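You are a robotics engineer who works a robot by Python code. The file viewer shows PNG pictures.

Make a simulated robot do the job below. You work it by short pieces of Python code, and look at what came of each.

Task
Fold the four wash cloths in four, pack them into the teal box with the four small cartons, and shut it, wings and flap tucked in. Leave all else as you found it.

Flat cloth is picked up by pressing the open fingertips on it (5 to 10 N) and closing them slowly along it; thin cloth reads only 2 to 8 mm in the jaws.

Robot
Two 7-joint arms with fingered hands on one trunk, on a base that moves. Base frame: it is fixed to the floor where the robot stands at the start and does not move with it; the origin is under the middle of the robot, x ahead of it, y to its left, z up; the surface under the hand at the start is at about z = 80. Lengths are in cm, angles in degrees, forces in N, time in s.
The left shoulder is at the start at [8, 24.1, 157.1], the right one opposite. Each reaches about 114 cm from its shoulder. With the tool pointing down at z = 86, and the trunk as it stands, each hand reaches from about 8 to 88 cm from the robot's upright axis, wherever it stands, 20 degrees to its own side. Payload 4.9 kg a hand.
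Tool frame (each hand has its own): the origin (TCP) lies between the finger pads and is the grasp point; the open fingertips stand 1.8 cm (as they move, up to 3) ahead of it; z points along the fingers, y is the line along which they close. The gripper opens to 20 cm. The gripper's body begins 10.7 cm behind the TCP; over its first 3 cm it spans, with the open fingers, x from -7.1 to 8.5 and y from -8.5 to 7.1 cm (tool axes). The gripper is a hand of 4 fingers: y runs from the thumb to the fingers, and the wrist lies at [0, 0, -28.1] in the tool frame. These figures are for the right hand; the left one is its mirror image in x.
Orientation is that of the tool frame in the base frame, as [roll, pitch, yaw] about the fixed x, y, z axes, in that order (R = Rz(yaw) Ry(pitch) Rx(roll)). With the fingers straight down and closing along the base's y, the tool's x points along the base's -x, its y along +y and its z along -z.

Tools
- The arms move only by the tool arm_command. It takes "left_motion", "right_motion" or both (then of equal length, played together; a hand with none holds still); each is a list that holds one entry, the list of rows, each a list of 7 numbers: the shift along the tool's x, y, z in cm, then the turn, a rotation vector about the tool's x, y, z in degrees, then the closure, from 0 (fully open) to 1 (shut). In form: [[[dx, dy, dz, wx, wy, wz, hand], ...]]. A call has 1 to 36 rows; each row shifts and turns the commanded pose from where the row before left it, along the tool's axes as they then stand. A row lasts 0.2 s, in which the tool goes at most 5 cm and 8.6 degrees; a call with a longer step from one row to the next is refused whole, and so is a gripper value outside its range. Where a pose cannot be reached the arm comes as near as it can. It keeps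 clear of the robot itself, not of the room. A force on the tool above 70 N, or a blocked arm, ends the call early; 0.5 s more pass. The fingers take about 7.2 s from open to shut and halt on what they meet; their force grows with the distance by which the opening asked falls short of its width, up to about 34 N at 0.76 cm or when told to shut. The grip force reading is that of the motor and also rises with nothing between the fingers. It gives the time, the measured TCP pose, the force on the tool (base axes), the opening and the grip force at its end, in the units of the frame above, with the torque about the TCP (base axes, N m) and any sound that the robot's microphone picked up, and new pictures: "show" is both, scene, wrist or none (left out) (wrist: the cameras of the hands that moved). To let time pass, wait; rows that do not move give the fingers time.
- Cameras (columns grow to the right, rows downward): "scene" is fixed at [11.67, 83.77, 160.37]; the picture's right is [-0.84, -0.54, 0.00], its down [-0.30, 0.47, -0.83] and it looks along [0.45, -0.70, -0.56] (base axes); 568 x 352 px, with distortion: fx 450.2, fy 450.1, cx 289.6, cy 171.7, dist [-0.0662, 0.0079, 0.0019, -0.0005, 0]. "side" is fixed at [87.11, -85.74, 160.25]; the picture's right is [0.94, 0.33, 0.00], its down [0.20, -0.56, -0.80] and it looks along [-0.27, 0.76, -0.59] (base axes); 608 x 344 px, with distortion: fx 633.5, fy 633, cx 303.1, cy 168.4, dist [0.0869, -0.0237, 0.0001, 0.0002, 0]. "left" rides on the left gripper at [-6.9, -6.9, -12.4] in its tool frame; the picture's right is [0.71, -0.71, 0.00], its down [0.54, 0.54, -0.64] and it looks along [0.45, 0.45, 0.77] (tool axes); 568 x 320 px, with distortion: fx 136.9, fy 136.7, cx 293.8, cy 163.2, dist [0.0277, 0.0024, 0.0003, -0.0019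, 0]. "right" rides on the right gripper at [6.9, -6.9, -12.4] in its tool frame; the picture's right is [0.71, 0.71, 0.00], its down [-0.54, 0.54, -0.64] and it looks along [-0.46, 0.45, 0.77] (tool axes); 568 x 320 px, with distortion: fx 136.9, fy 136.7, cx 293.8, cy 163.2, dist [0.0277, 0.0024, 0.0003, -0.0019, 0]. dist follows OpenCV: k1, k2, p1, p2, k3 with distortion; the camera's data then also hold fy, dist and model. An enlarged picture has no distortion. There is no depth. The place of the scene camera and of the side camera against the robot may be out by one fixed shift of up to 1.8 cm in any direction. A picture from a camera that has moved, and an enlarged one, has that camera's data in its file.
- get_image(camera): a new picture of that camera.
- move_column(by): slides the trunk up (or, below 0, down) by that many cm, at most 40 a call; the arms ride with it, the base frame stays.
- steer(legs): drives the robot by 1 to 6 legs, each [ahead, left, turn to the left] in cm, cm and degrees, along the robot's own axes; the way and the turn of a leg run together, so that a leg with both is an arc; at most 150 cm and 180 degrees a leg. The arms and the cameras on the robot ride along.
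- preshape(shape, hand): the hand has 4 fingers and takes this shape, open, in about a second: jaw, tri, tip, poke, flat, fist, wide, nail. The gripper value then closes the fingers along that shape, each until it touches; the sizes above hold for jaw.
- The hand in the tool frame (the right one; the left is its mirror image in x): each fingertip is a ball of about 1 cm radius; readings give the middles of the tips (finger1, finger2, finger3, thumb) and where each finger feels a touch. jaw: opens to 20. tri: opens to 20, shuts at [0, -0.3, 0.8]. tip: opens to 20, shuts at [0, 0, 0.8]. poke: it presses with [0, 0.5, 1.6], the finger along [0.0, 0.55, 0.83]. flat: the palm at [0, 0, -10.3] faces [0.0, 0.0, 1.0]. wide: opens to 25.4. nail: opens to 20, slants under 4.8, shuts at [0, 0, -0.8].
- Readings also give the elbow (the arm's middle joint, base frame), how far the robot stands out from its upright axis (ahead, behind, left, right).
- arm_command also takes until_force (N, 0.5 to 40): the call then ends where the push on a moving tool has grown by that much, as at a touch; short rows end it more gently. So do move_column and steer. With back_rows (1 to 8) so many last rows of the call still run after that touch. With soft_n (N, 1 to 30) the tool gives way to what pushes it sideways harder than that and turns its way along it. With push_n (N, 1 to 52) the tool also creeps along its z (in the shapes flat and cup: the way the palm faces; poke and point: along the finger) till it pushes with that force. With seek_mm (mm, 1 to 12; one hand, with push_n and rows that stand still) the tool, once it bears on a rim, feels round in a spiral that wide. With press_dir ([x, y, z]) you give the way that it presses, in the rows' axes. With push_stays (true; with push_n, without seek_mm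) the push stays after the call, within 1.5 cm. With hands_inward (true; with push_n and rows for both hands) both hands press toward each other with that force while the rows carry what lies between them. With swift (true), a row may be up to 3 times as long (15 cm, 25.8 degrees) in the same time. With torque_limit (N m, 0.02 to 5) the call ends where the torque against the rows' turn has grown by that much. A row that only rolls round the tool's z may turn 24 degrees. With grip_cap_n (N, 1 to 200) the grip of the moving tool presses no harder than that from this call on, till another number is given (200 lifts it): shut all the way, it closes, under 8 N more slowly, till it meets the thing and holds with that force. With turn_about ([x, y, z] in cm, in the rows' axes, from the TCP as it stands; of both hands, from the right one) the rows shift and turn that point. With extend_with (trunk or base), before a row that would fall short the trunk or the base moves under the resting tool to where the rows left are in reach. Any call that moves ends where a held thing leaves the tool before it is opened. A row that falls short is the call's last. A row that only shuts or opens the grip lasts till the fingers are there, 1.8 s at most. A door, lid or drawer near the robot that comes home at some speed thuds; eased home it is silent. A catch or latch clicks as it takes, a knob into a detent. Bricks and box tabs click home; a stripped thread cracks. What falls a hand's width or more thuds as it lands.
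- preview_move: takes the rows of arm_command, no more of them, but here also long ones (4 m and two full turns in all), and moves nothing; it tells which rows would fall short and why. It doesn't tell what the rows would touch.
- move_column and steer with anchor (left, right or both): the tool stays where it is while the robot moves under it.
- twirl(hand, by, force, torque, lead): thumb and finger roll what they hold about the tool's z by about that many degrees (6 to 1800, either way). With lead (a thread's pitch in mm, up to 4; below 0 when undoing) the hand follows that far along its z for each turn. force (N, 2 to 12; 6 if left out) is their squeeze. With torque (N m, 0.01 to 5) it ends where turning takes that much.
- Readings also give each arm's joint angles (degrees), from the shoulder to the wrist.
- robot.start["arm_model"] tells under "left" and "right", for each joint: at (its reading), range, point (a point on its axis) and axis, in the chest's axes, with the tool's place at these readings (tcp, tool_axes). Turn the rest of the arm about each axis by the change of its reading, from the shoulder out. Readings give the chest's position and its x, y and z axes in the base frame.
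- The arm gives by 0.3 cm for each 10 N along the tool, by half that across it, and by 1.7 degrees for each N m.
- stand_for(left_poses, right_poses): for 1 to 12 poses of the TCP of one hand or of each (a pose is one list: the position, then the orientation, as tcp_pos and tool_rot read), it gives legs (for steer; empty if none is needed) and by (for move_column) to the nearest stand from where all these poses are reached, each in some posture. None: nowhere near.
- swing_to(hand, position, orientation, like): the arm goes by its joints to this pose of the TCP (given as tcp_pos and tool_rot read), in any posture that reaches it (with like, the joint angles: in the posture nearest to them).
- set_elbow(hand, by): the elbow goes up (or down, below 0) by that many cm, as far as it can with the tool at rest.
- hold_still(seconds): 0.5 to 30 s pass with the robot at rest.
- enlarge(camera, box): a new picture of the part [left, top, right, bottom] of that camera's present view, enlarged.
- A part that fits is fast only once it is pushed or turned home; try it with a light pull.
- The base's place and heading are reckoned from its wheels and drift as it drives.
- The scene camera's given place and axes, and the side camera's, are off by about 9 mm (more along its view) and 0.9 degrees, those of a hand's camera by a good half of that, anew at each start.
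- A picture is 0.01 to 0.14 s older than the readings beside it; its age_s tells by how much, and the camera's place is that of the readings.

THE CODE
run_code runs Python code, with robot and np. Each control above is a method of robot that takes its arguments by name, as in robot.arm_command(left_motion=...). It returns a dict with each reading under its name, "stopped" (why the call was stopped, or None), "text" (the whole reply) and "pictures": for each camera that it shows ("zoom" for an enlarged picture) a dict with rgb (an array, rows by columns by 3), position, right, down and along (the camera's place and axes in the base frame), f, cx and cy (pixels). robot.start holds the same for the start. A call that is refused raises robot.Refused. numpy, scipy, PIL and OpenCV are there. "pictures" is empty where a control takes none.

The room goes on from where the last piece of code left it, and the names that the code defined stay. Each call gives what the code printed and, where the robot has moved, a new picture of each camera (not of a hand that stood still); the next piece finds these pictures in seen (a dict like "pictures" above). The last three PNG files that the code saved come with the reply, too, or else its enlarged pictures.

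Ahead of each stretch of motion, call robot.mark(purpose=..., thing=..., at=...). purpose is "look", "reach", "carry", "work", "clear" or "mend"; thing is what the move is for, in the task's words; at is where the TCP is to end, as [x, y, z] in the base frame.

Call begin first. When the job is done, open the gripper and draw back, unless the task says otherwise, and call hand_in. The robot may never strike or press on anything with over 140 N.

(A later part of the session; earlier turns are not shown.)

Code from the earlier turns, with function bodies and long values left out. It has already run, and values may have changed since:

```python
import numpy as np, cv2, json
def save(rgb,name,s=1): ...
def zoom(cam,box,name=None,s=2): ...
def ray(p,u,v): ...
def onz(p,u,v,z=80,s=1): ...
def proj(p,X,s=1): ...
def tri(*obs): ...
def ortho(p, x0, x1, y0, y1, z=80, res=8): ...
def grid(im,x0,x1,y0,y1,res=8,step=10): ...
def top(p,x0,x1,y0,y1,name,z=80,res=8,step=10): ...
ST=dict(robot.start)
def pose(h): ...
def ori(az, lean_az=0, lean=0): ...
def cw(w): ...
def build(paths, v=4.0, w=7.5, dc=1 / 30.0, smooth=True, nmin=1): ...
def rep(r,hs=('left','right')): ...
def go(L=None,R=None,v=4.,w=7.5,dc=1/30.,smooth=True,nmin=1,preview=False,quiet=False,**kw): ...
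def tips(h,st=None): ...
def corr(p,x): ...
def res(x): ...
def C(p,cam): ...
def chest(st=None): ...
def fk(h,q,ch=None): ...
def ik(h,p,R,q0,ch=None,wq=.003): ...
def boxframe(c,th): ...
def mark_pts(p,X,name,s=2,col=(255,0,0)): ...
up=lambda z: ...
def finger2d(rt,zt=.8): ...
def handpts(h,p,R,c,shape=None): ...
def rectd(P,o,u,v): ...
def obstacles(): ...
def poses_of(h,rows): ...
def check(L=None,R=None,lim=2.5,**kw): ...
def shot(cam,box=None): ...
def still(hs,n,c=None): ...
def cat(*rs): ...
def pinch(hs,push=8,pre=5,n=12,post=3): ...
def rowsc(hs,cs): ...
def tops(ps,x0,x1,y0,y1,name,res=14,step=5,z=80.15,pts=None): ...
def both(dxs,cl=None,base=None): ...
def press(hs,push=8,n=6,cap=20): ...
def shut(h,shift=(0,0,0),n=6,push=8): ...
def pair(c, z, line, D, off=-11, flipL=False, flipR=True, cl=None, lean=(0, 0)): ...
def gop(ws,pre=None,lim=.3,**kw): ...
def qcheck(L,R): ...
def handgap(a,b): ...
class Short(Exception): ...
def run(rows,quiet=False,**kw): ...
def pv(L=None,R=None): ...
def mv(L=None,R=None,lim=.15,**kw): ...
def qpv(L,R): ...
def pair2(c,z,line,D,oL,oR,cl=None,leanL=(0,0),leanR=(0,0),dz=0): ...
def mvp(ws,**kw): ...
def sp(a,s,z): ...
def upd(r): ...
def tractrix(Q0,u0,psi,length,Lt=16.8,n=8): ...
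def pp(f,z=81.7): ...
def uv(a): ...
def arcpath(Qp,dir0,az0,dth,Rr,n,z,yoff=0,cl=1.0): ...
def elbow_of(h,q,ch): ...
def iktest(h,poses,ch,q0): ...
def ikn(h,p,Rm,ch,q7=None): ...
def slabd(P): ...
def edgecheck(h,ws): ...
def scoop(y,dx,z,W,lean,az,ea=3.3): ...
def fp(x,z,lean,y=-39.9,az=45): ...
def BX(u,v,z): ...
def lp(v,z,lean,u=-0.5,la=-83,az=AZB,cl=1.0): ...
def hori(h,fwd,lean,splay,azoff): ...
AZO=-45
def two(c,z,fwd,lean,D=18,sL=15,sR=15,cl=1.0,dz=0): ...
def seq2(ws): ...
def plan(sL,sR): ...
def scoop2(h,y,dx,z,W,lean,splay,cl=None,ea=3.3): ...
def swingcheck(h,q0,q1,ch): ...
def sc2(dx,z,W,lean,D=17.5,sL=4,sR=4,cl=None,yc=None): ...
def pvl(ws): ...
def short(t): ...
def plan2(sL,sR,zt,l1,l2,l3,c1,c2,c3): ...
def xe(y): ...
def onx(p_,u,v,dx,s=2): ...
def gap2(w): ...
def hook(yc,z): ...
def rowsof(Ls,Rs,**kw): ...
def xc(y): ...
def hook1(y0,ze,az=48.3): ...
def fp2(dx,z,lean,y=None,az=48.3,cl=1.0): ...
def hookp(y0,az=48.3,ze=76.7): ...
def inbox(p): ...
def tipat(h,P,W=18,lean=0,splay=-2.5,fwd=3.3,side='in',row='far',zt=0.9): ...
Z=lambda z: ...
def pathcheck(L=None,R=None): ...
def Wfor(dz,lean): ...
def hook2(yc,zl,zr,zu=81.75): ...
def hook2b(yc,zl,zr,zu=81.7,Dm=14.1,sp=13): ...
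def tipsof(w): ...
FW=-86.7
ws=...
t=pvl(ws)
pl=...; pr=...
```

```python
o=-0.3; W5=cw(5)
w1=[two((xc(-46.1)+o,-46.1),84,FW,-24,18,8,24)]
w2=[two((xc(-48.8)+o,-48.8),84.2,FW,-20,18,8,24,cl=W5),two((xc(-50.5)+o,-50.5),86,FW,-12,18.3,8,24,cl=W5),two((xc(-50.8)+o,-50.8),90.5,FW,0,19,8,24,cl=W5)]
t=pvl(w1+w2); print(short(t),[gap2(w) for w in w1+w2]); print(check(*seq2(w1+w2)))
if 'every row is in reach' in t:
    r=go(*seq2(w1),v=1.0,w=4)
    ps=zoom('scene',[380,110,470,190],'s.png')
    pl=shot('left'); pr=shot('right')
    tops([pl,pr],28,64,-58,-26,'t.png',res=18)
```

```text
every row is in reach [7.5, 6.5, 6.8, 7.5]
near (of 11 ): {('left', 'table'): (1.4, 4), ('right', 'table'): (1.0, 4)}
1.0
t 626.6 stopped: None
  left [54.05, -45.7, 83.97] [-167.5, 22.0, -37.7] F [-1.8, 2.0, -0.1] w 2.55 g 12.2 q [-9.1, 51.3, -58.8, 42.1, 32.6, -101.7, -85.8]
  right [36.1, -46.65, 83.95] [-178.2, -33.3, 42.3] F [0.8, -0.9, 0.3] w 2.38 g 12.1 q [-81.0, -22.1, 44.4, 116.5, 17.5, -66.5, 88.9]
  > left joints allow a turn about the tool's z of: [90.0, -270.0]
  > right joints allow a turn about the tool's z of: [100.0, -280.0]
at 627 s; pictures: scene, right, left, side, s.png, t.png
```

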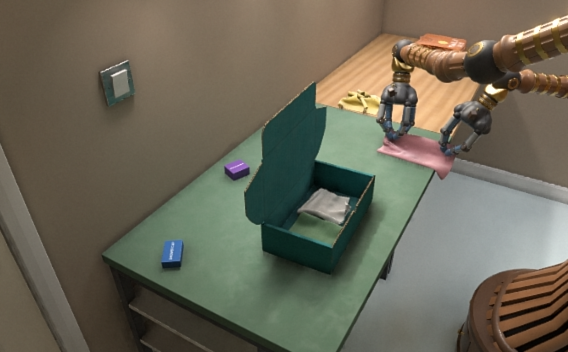

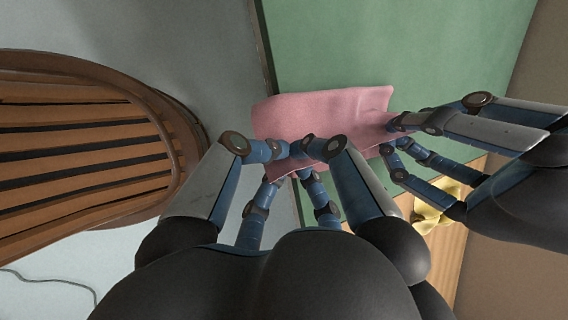

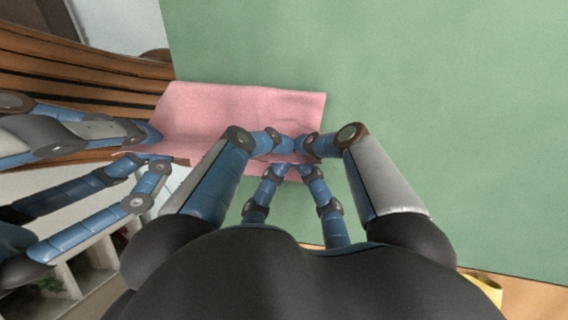

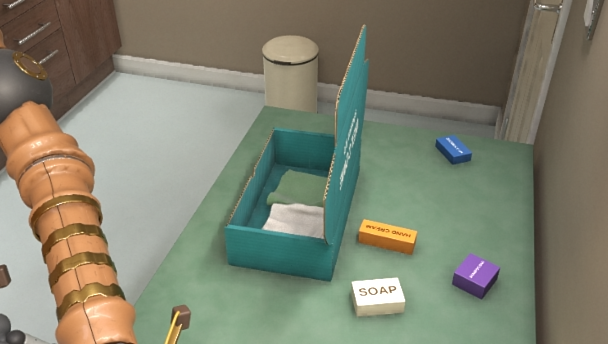

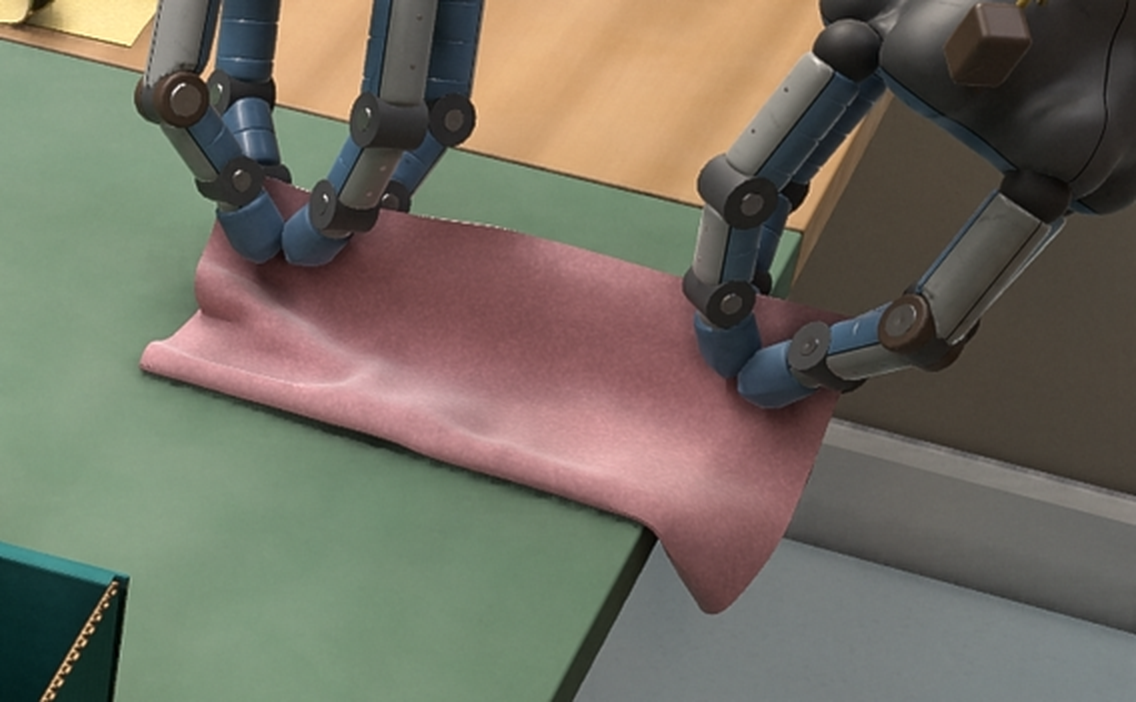

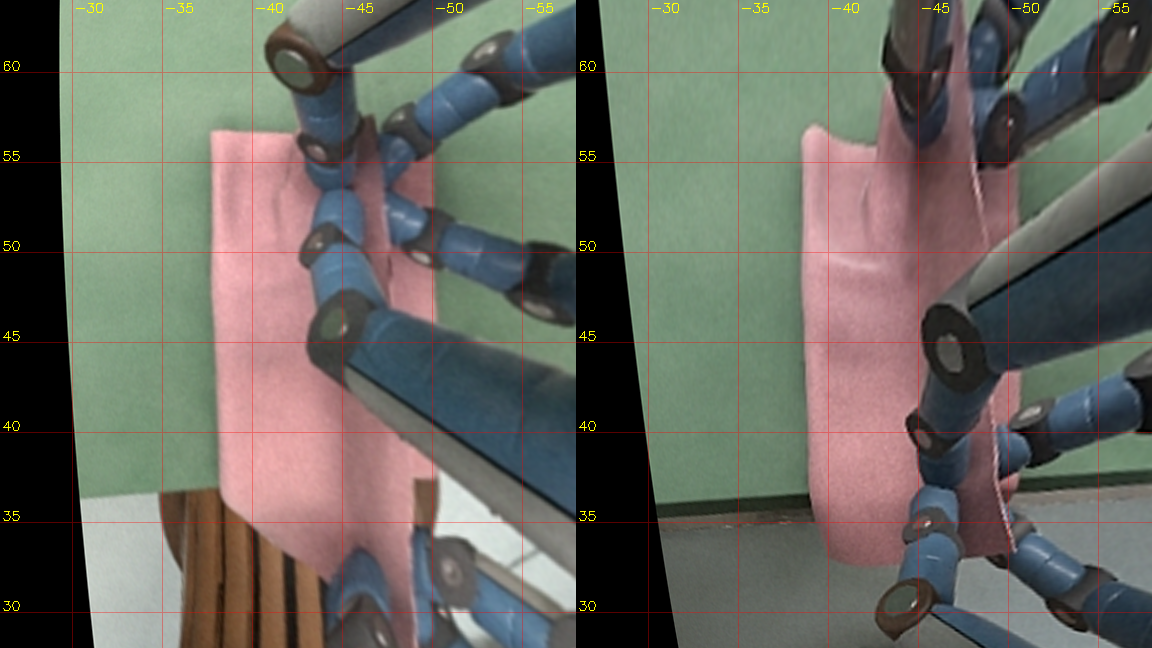

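```python
robot.mark(purpose='clear',thing='pink wash cloth',at=[55,-50.3,90.5])
r=run(rowsc(['left','right'],[W5]),quiet=True)
r=go(*seq2(w2),v=[0.8,1.0,2.0],w=4)
ps=zoom('scene',[380,110,470,190],'s.png')
pl=shot('left'); pr=shot('right')
tops([pl,pr],28,64,-58,-26,'t.png',res=18)
```

```text
t 632.0 stopped: None
  left [54.79, -50.14, 90.52] [174.3, 5.8, -42.1] F [1.5, 1.7, -0.6] w 5.0 g 0.1 q [2.6, 46.3, -52.8, 64.5, 41.1, -101.1, -87.8]
  right [35.83, -51.37, 90.48] [162.8, -17.1, 50.9] F [-0.9, -1.7, 0.5] w 5.03 g 0.1 q [-89.2, -15.8, 50.5, 124.7, -2.6, -95.0, 83.4]
  > left joints allow a turn about the tool's z of: [90.0, -280.0]
  > right joints allow a turn about the tool's z of: [100.0, -260.0]
at 632 s; pictures: scene, right, left, side, s.png, t.png
```

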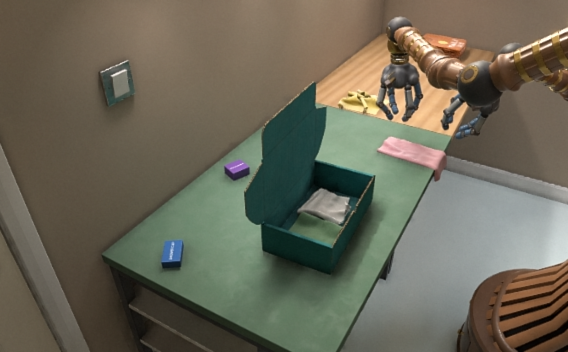

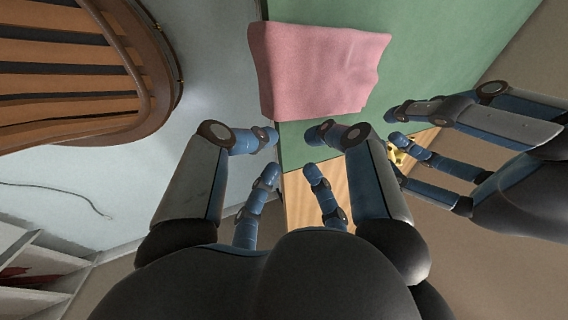

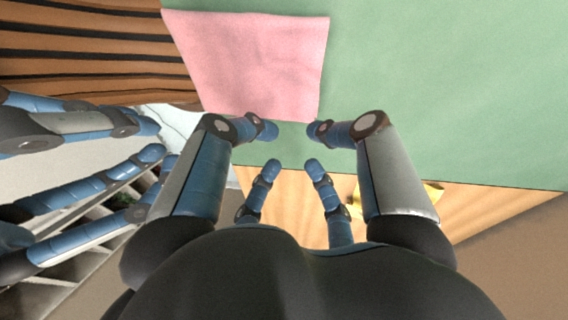

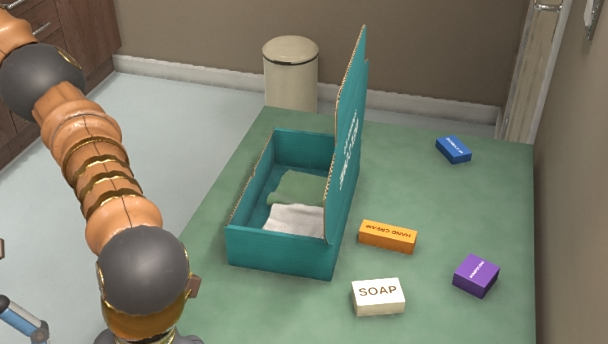

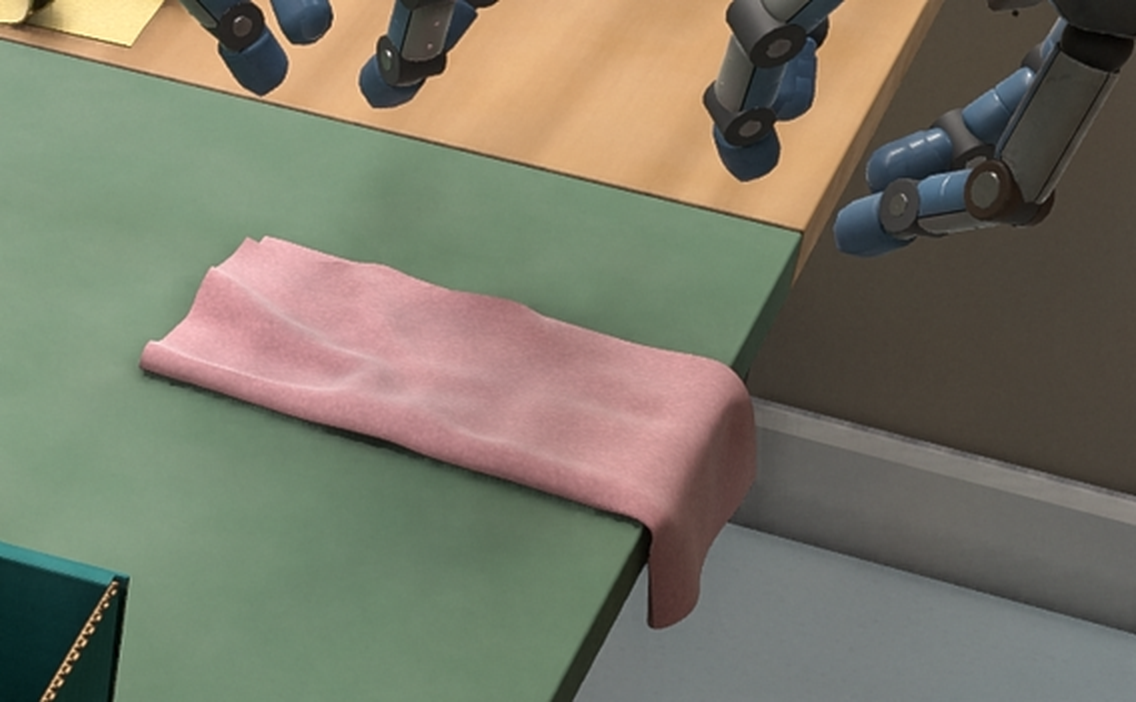

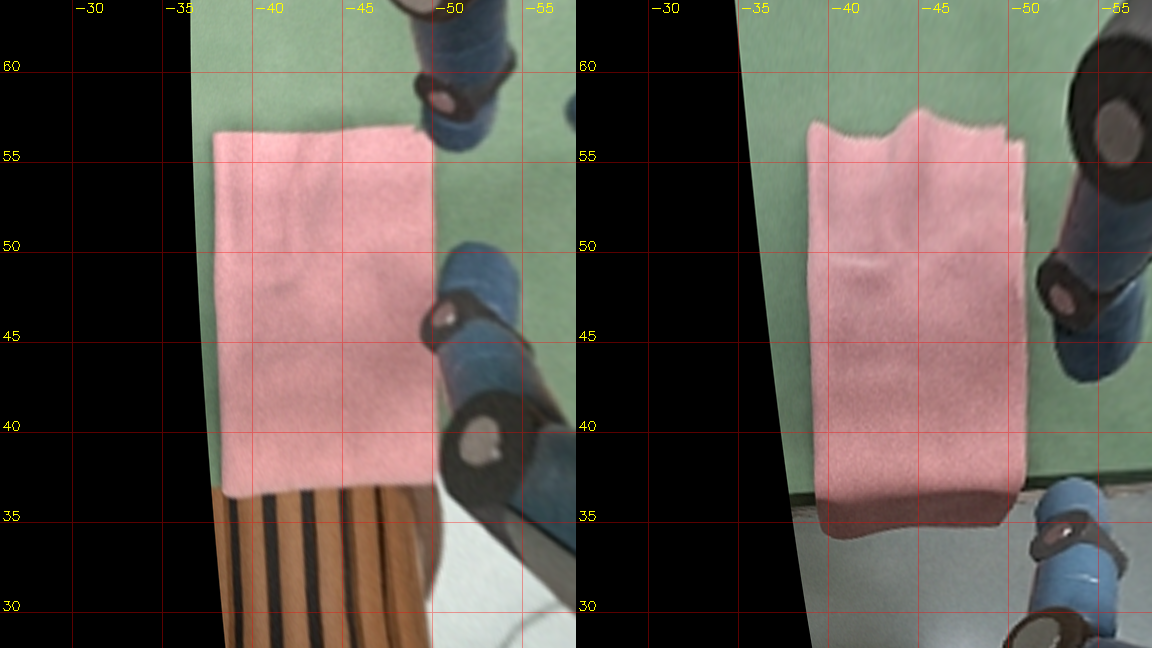

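```python
y0=-44.3
print([np.round(onx(C(ps,'scene'),u,v,dx),1) for u,v in ((655,628),(700,590)) for dx in(-0.5,-1.2)])
pre=scoop(y0,-5.5,74.2,10.3,74,48.3)
L=[(np.array([50,-47.5,94.]),ori(-80,3.3,5),cw(6)),(np.array([41,-45.,94.]),ori(-20,3.3,18),cw(7.5)),(np.array([32,-44.3,89.]),ori(30,3.3,42),cw(9)),(np.array([29,-44.5,82.]),ori(48.3,3.3,64),cw(10)),pre]
R=[(np.array([36,-63,94.]),hori('right',-55,5,20,AZO),cw(6)),(np.array([39,-75,96.]),hori('right',-25,5,12,AZO),cw(8)),(np.array([42,-82,96.]),hori('right',-5,5,6,AZO),cw(10)),(np.array([43,-84,96.]),hori('right',3.3,5,3,AZO),cw(11)),(np.array([43,-84,96.]),hori('right',3.3,5,3,AZO),cw(12))]
pc=pathcheck(L,R); print({k:(min(v),int(np.argmin(v)),len(v)) for k,v in pc.items()})
print(short(pvl(list(zip(L,R)))))
```

```text
[array([ 36.7, -42.3,  74.1]), array([ 35.7, -37.3,  77.5]), array([ 37.3, -52.2,  69.8]), array([ 36.2, -46.8,  73.3])]
{'left': (3.0, 53, 54), 'right': (8.6, 0, 54), 'gap': (5.0, 7, 54)}
every row is in reach
at 632 s; pictures: scene, side
```

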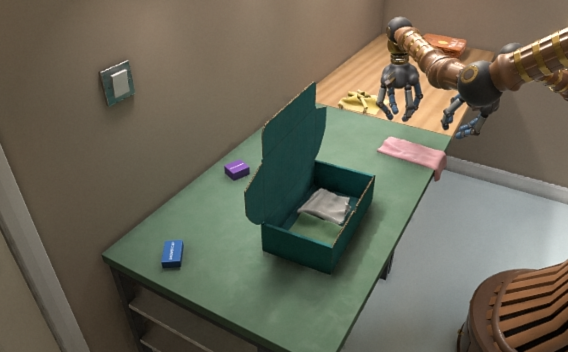

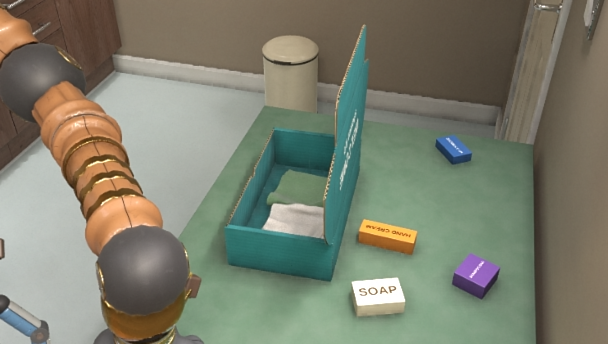

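```python
robot.mark(purpose='reach',thing='pink wash cloth, overhanging end',at=[round(float(a),1) for a in pre[0]])
r=go(L,R,v=[3,3,3,3,2],w=7.5)
print(ST['left_elbow'],ST['right_elbow'])
ps=zoom('scene',[380,125,480,195],'s.png')
pl=zoom('left',[150,60,440,240],'l.png')
```

```text
t 639.4 stopped: None
  left [32.15, -44.72, 78.59] [112.2, 43.0, 108.9] F [2.4, 2.0, 0.2] w 10.17 g 0.0 q [-16.0, -22.8, -26.0, 90.5, -97.7, -44.3, 147.7]
  right [43.09, -84.03, 96.06] [174.5, 1.4, 138.5] F [1.2, -0.2, -1.2] w 11.93 g 0.0 q [-100.9, -53.1, 85.4, 111.8, 54.1, -93.6, -17.0]
  > left joints allow a turn about the tool's z of: [160.0, -20.0]
  > right joints allow a turn about the tool's z of: [210.0, -160.0]
[-21.7, -19.9, 104.3] [3.8, -104.1, 119.9]
at 639 s; pictures: scene, right, left, side, s.png, l.png
```

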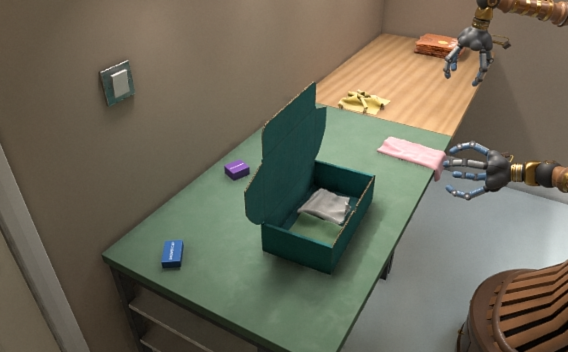

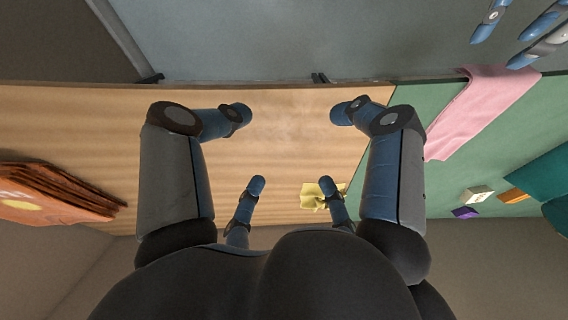

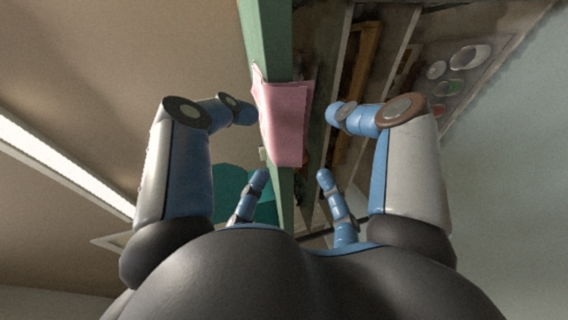

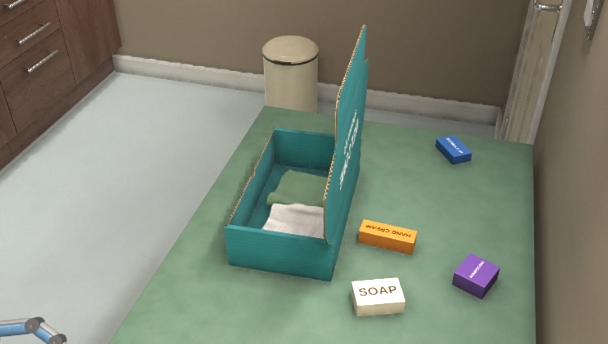

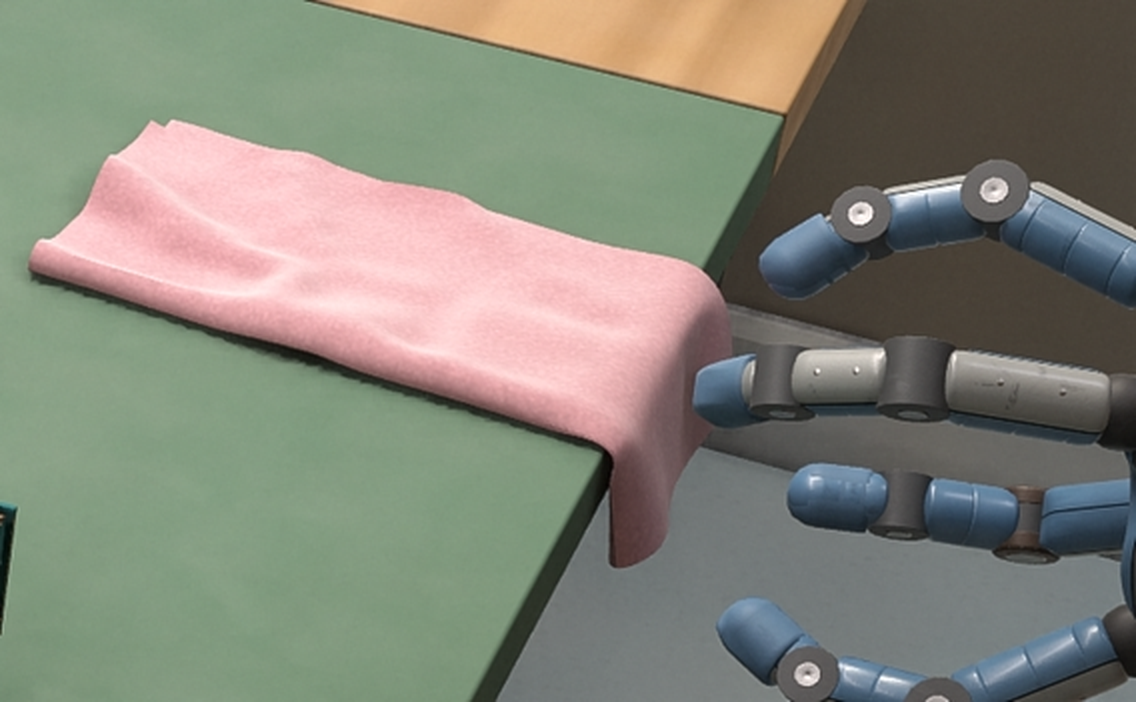

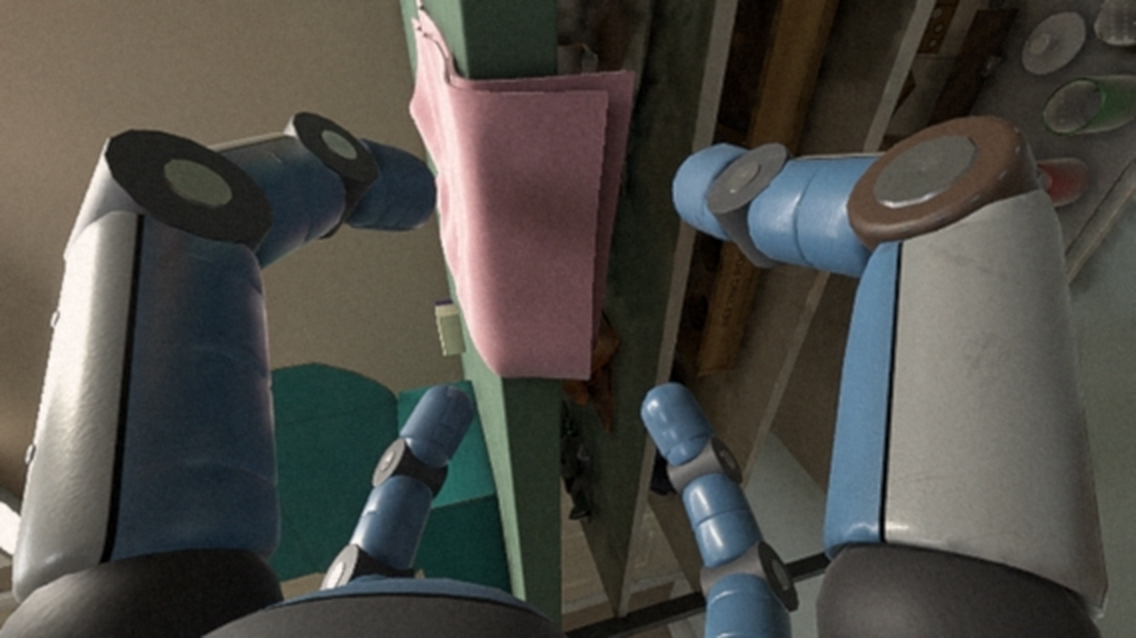

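```python
for nm,u,v in (('inner R',634,71),('outer R',607,92),('inner mid',612,230),('outer mid',596,230),('fold',590,378),('edge top',430,110),('edge bot',556,40)):
    print(nm,[np.round(onx(pl,u,v,dx),1) for dx in(0,-0.6,-1.2)])
H1=hook1(y0,75.6); print([e[0] for e in edgecheck('left',H1)])
```

```text
inner R [array([ 37.7, -51.2,  74.7]), array([ 37.1, -51.3,  75. ]), array([ 36.5, -51.5,  75.2])]
outer R [array([ 37.7, -50.6,  75.6]), array([ 37.1, -50.8,  75.8]), array([ 36.5, -50.9,  76.1])]
inner mid [array([ 37.4, -45.7,  75.1]), array([ 36.8, -46.1,  75.3]), array([ 36.2, -46.4,  75.6])]
outer mid [array([ 37.4, -45.8,  75.8]), array([ 36.8, -46.1,  76. ]), array([ 36.2, -46.5,  76.2])]
fold [array([ 36.9, -38.1,  75.7]), array([ 36.3, -38.7,  75.9]), array([ 35.8, -39.3,  76.1])]
edge top [array([ 37.6, -50.4,  81.4]), array([ 37.1, -50.6,  81.4]), array([ 36.5, -50.7,  81.4])]
edge bot [array([ 37.7, -52.1,  77.4]), array([ 37.2, -52.2,  77.5]), array([ 36.6, -52.3,  77.7])]
[1.3, 0.7, 0.8, 0.0, 0.4, 0.3, 0.2, 0.5]
at 639 s; pictures: none, as the robot has not moved
```

```python
y0=-44.5; az=48.3
H1=[scoop(y0,-3,73.5,10.0,80,az),scoop(y0,1.6,73.6,10.0,80,az),scoop(y0,1.6,74.9,8.8,80,az),scoop(y0,-0.3,75.5,8.4,80,az),scoop(y0,-1.5,76.2,7.9,80,az),scoop(y0,-1.5,78,6.8,78,az),scoop(y0,-1.45,79.9,5,75,az),scoop(y0,-1.2,81.2,3.2,70,az)]
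print([e[0] for e in edgecheck('left',H1)], pv(H1))
r=go(H1[:3],v=[1.5,1.2,0.6],w=4)
pl=zoom('left',[150,60,440,240],'l.png'); ps=zoom('scene',[400,135,480,195],'s.png')
```

```text
[1.3, 0.9, 0.9, 0.3, 0.6, 0.4, 0.4, 0.6] True
t 641.7 stopped: None
  left [38.83, -44.38, 78.8] [104.5, 43.9, 103.6] F [4.7, 1.5, -1.2] w 8.57 g 0.1 q [-17.8, -15.5, -22.9, 82.8, -103.5, -44.7, 155.1]
  > left joints allow a turn about the tool's z of: [230.0, -10.0]
at 642 s; pictures: scene, left, side, l.png, s.png
```

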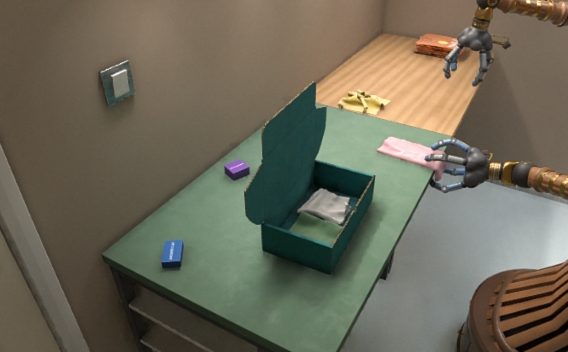

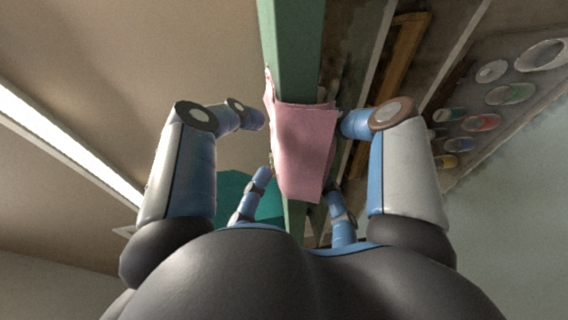

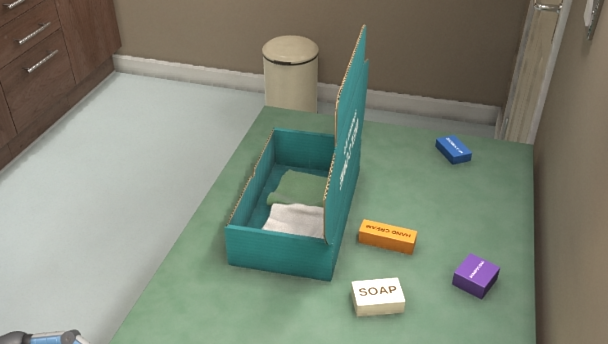

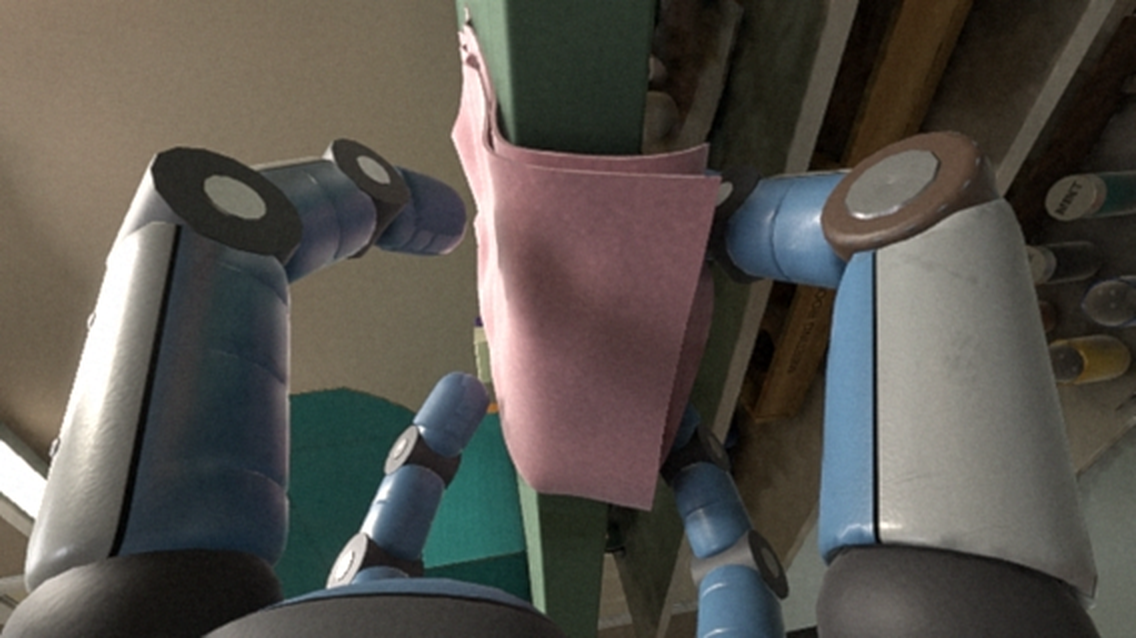

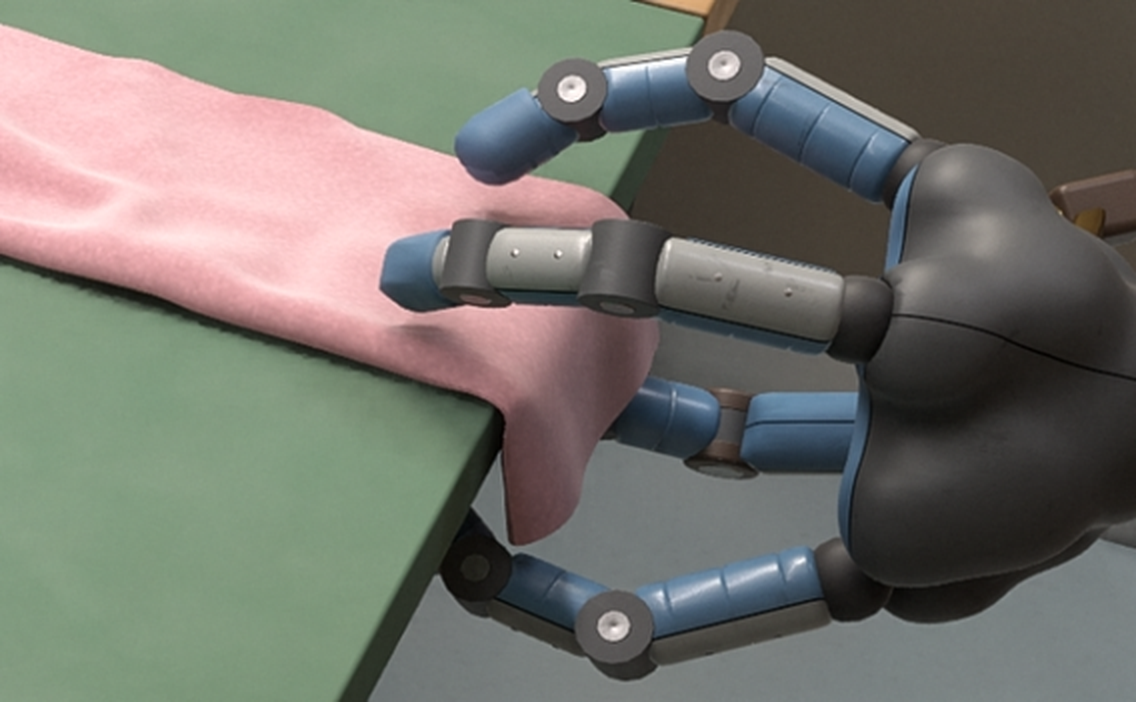

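```python
f1=scoop(y0,-1.0,82.0,0.9,68,az); f1=(f1[0],f1[1],1.0)
rows=build({'left':H1[3:]+[f1]},.8,4,1/35.)
rows['left']+=[[0,0,0,0,0,0,1.0]]*8
r=run(rows,grip_cap_n=14)
pl=zoom('left',[200,90,390,220],'l.png'); ps=zoom('scene',[380,120,480,190],'s.png')
```

```text
t 648.0 stopped: None
  left [35.88, -44.53, 83.31] [119.0, 41.2, 113.2] F [4.8, 1.0, -1.0] w 1.94 g 13.8 q [-11.1, -23.1, -26.5, 101.3, -78.2, -40.2, 124.2]
  > left joints allow a turn about the tool's z of: [300.0, -50.0]
at 648 s; pictures: scene, left, side, l.png, s.png
```

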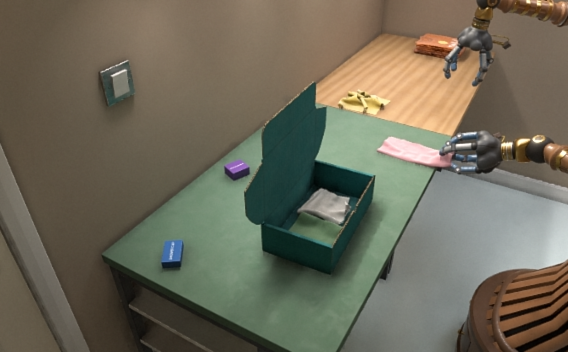

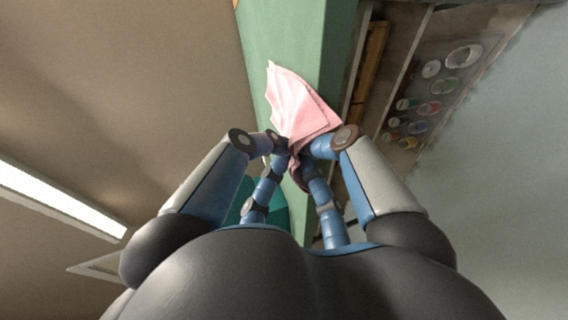

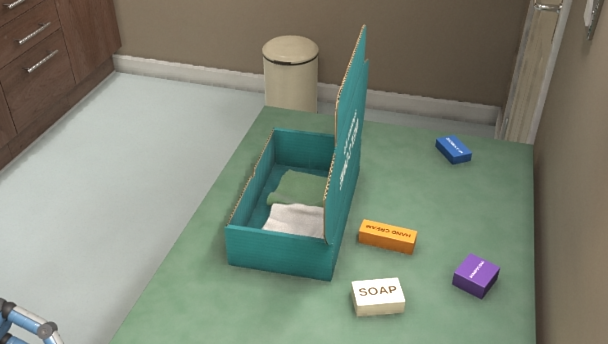

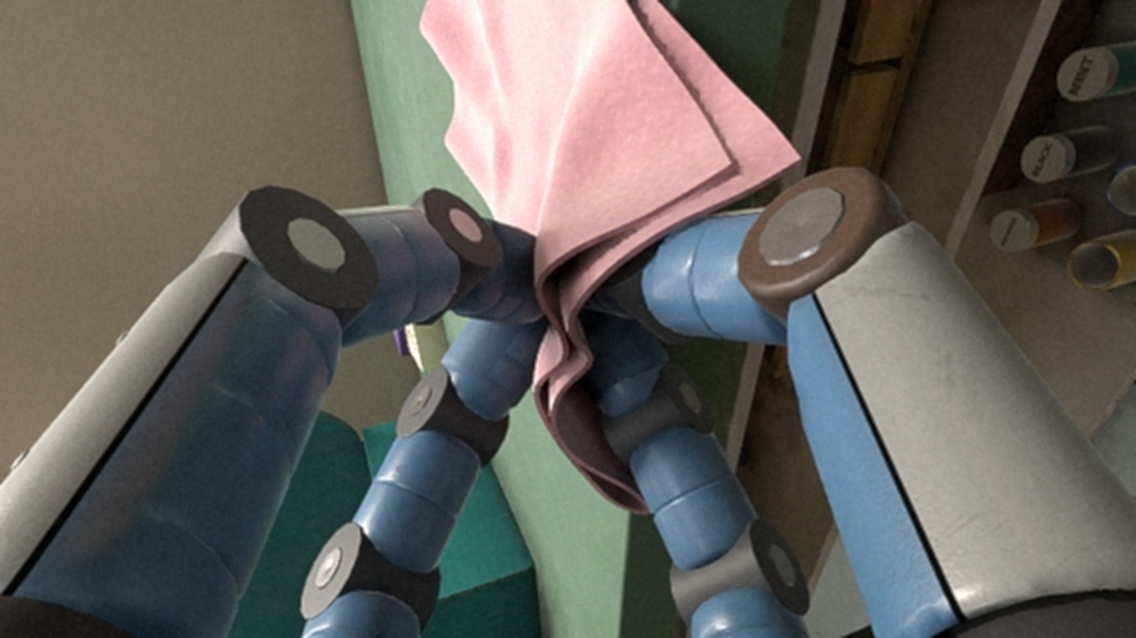

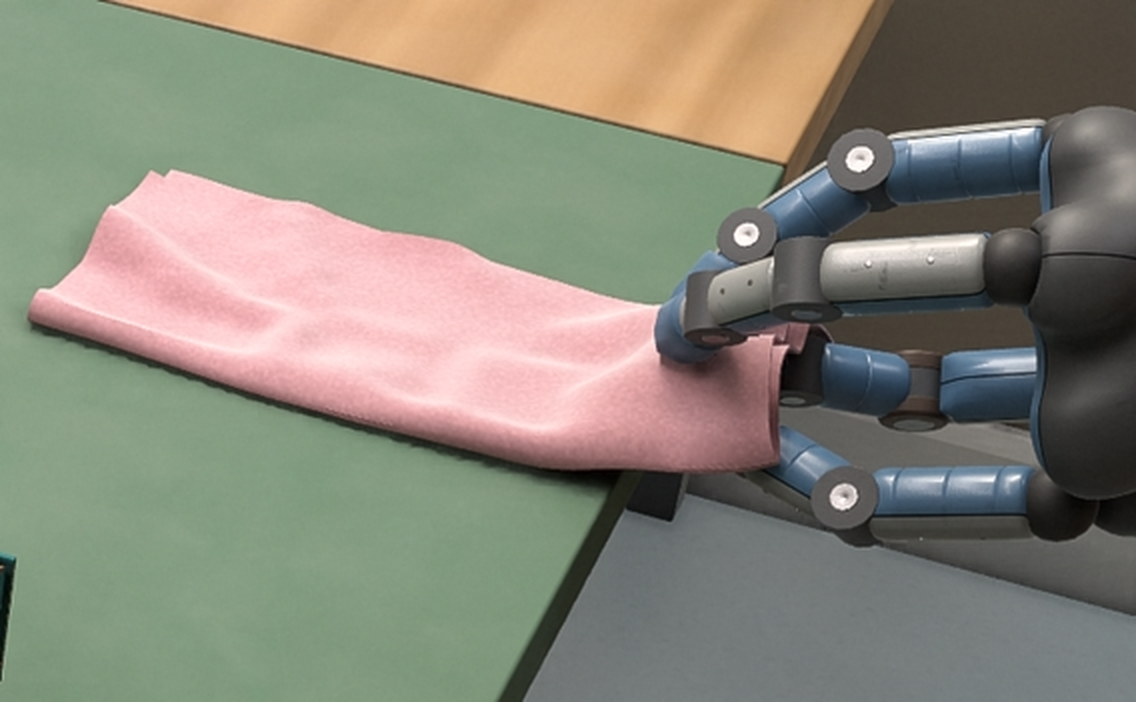

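```python
robot.mark(purpose='work',thing='pink wash cloth: second fold',at=[round(float(a),1) for a in fp2(4.9,83.9,-26)[0]])
L=[fp2(-2.6,86,58),fp2(-4.6,89.5,45),fp2(-6.5,91.6,37),fp2(-9.7,91.8,35)]
print(pv(L))
r=go(L,v=1.2,w=4)
ps=zoom('scene',[390,115,500,195],'s.png'); pl=shot('left'); pr=shot('right')
tops([C(ps,'scene'),pl,pr],26,56,-56,-34,'t.png',res=18,z=80.4)
```

```text
True
t 651.1 stopped: None
  left [27.7, -45.09, 91.83] [153.8, 23.8, 132.6] F [3.5, 1.5, -2.0] w 1.9 g 14.2 q [-8.9, -21.2, -32.6, 129.4, -32.8, -82.5, 80.6]
  > left joints allow a turn about the tool's z of: [270.0, -30.0]
at 651 s; pictures: scene, left, side, s.png, t.png
```

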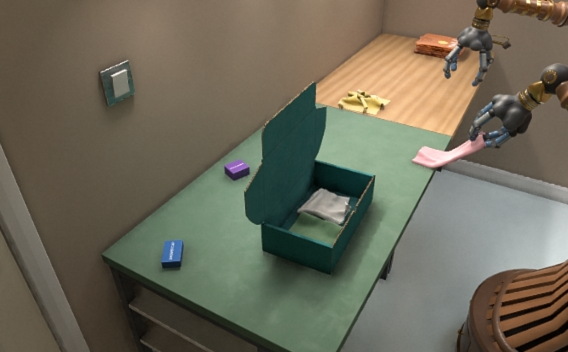

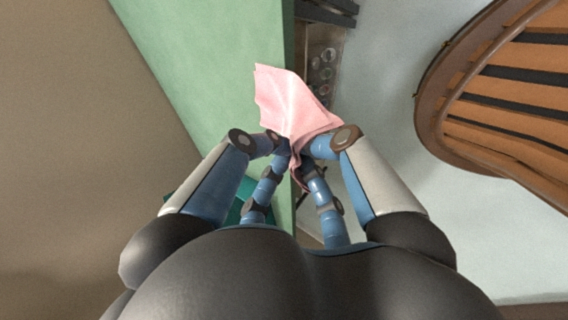

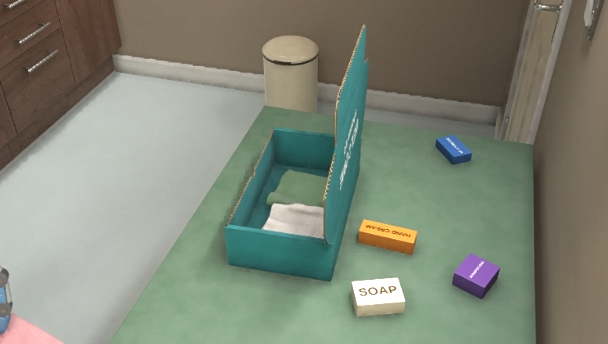

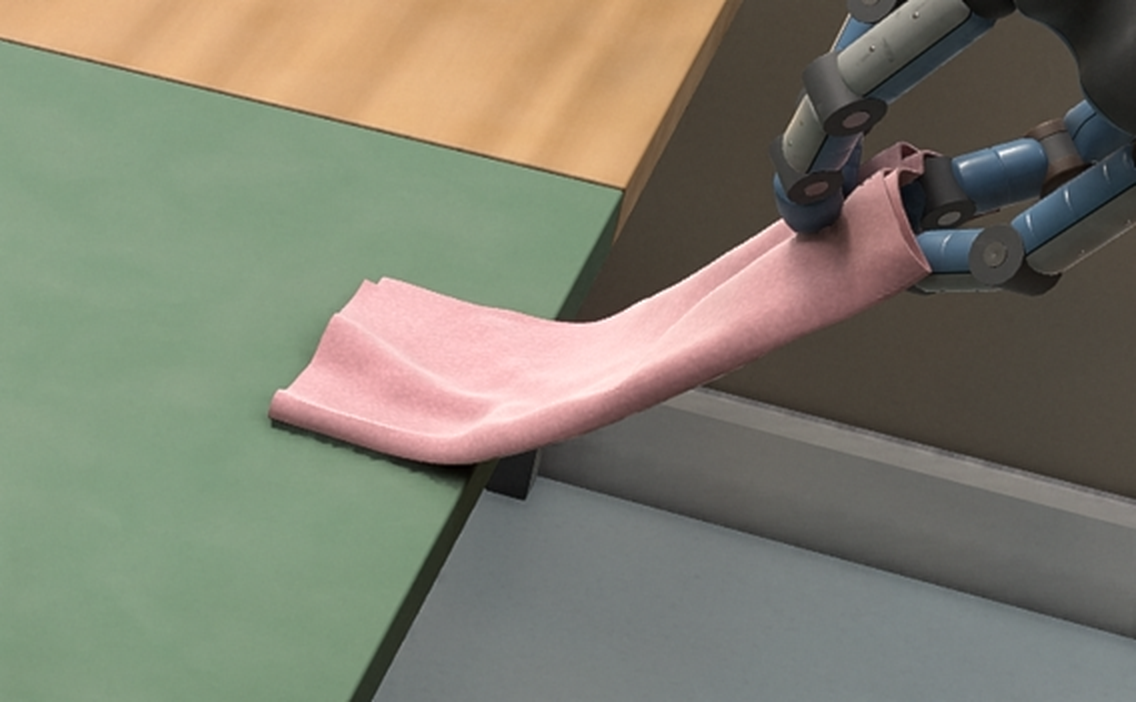

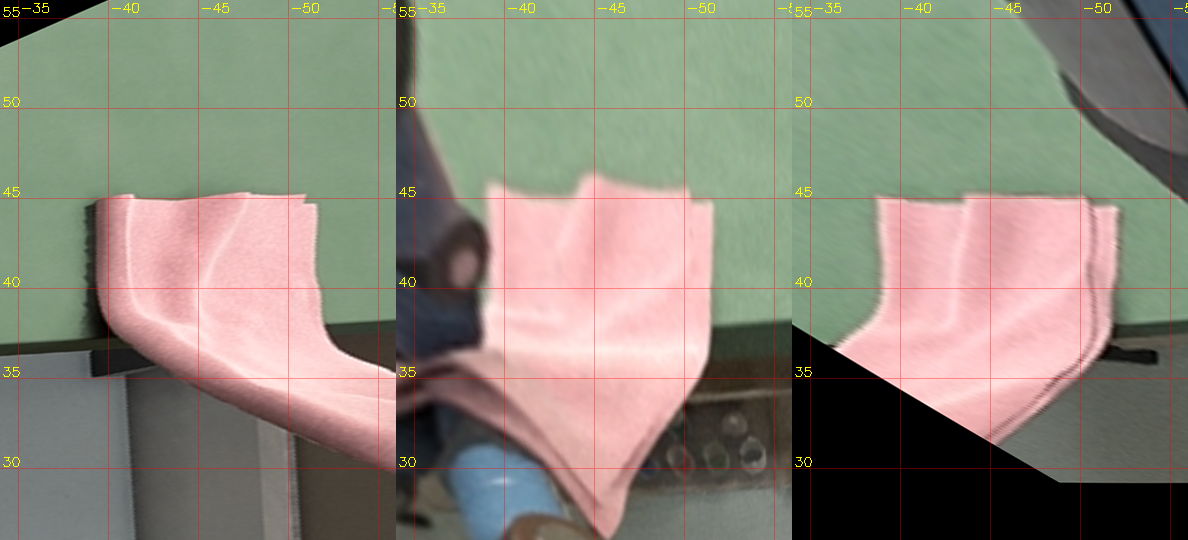

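```python
yy=-45.1
L=[fp2(-6.2,92,22,y=-44.8),fp2(-2.9,91.2,10,y=yy),fp2(0.2,89.5,-3,y=yy),fp2(2.5,87,-15,y=yy),fp2(4.3,83.9,-26,y=yy)]
print(pv(L),[e[0] for e in edgecheck('left',L)])
r=go(L,v=1.2,w=4)
ps=zoom('scene',[390,115,490,195],'s.png'); pl=shot('left'); pr=shot('right')
tops([C(ps,'scene'),pl,pr],26,56,-56,-34,'t.png',res=18,z=80.4)
```

```text
True [11.6, 9.7, 7.6, 5.0, 1.8]
t 655.3 stopped: None
  left [41.55, -44.9, 83.81] [-160.7, -18.3, 135.3] F [-0.8, 1.5, 1.5] w 1.9 g 14.3 q [9.0, 33.6, -50.3, 69.7, 43.2, -111.9, 89.1]
  > left joints allow a turn about the tool's z of: [270.0, -80.0]
at 655 s; pictures: scene, left, side, s.png, t.png
```

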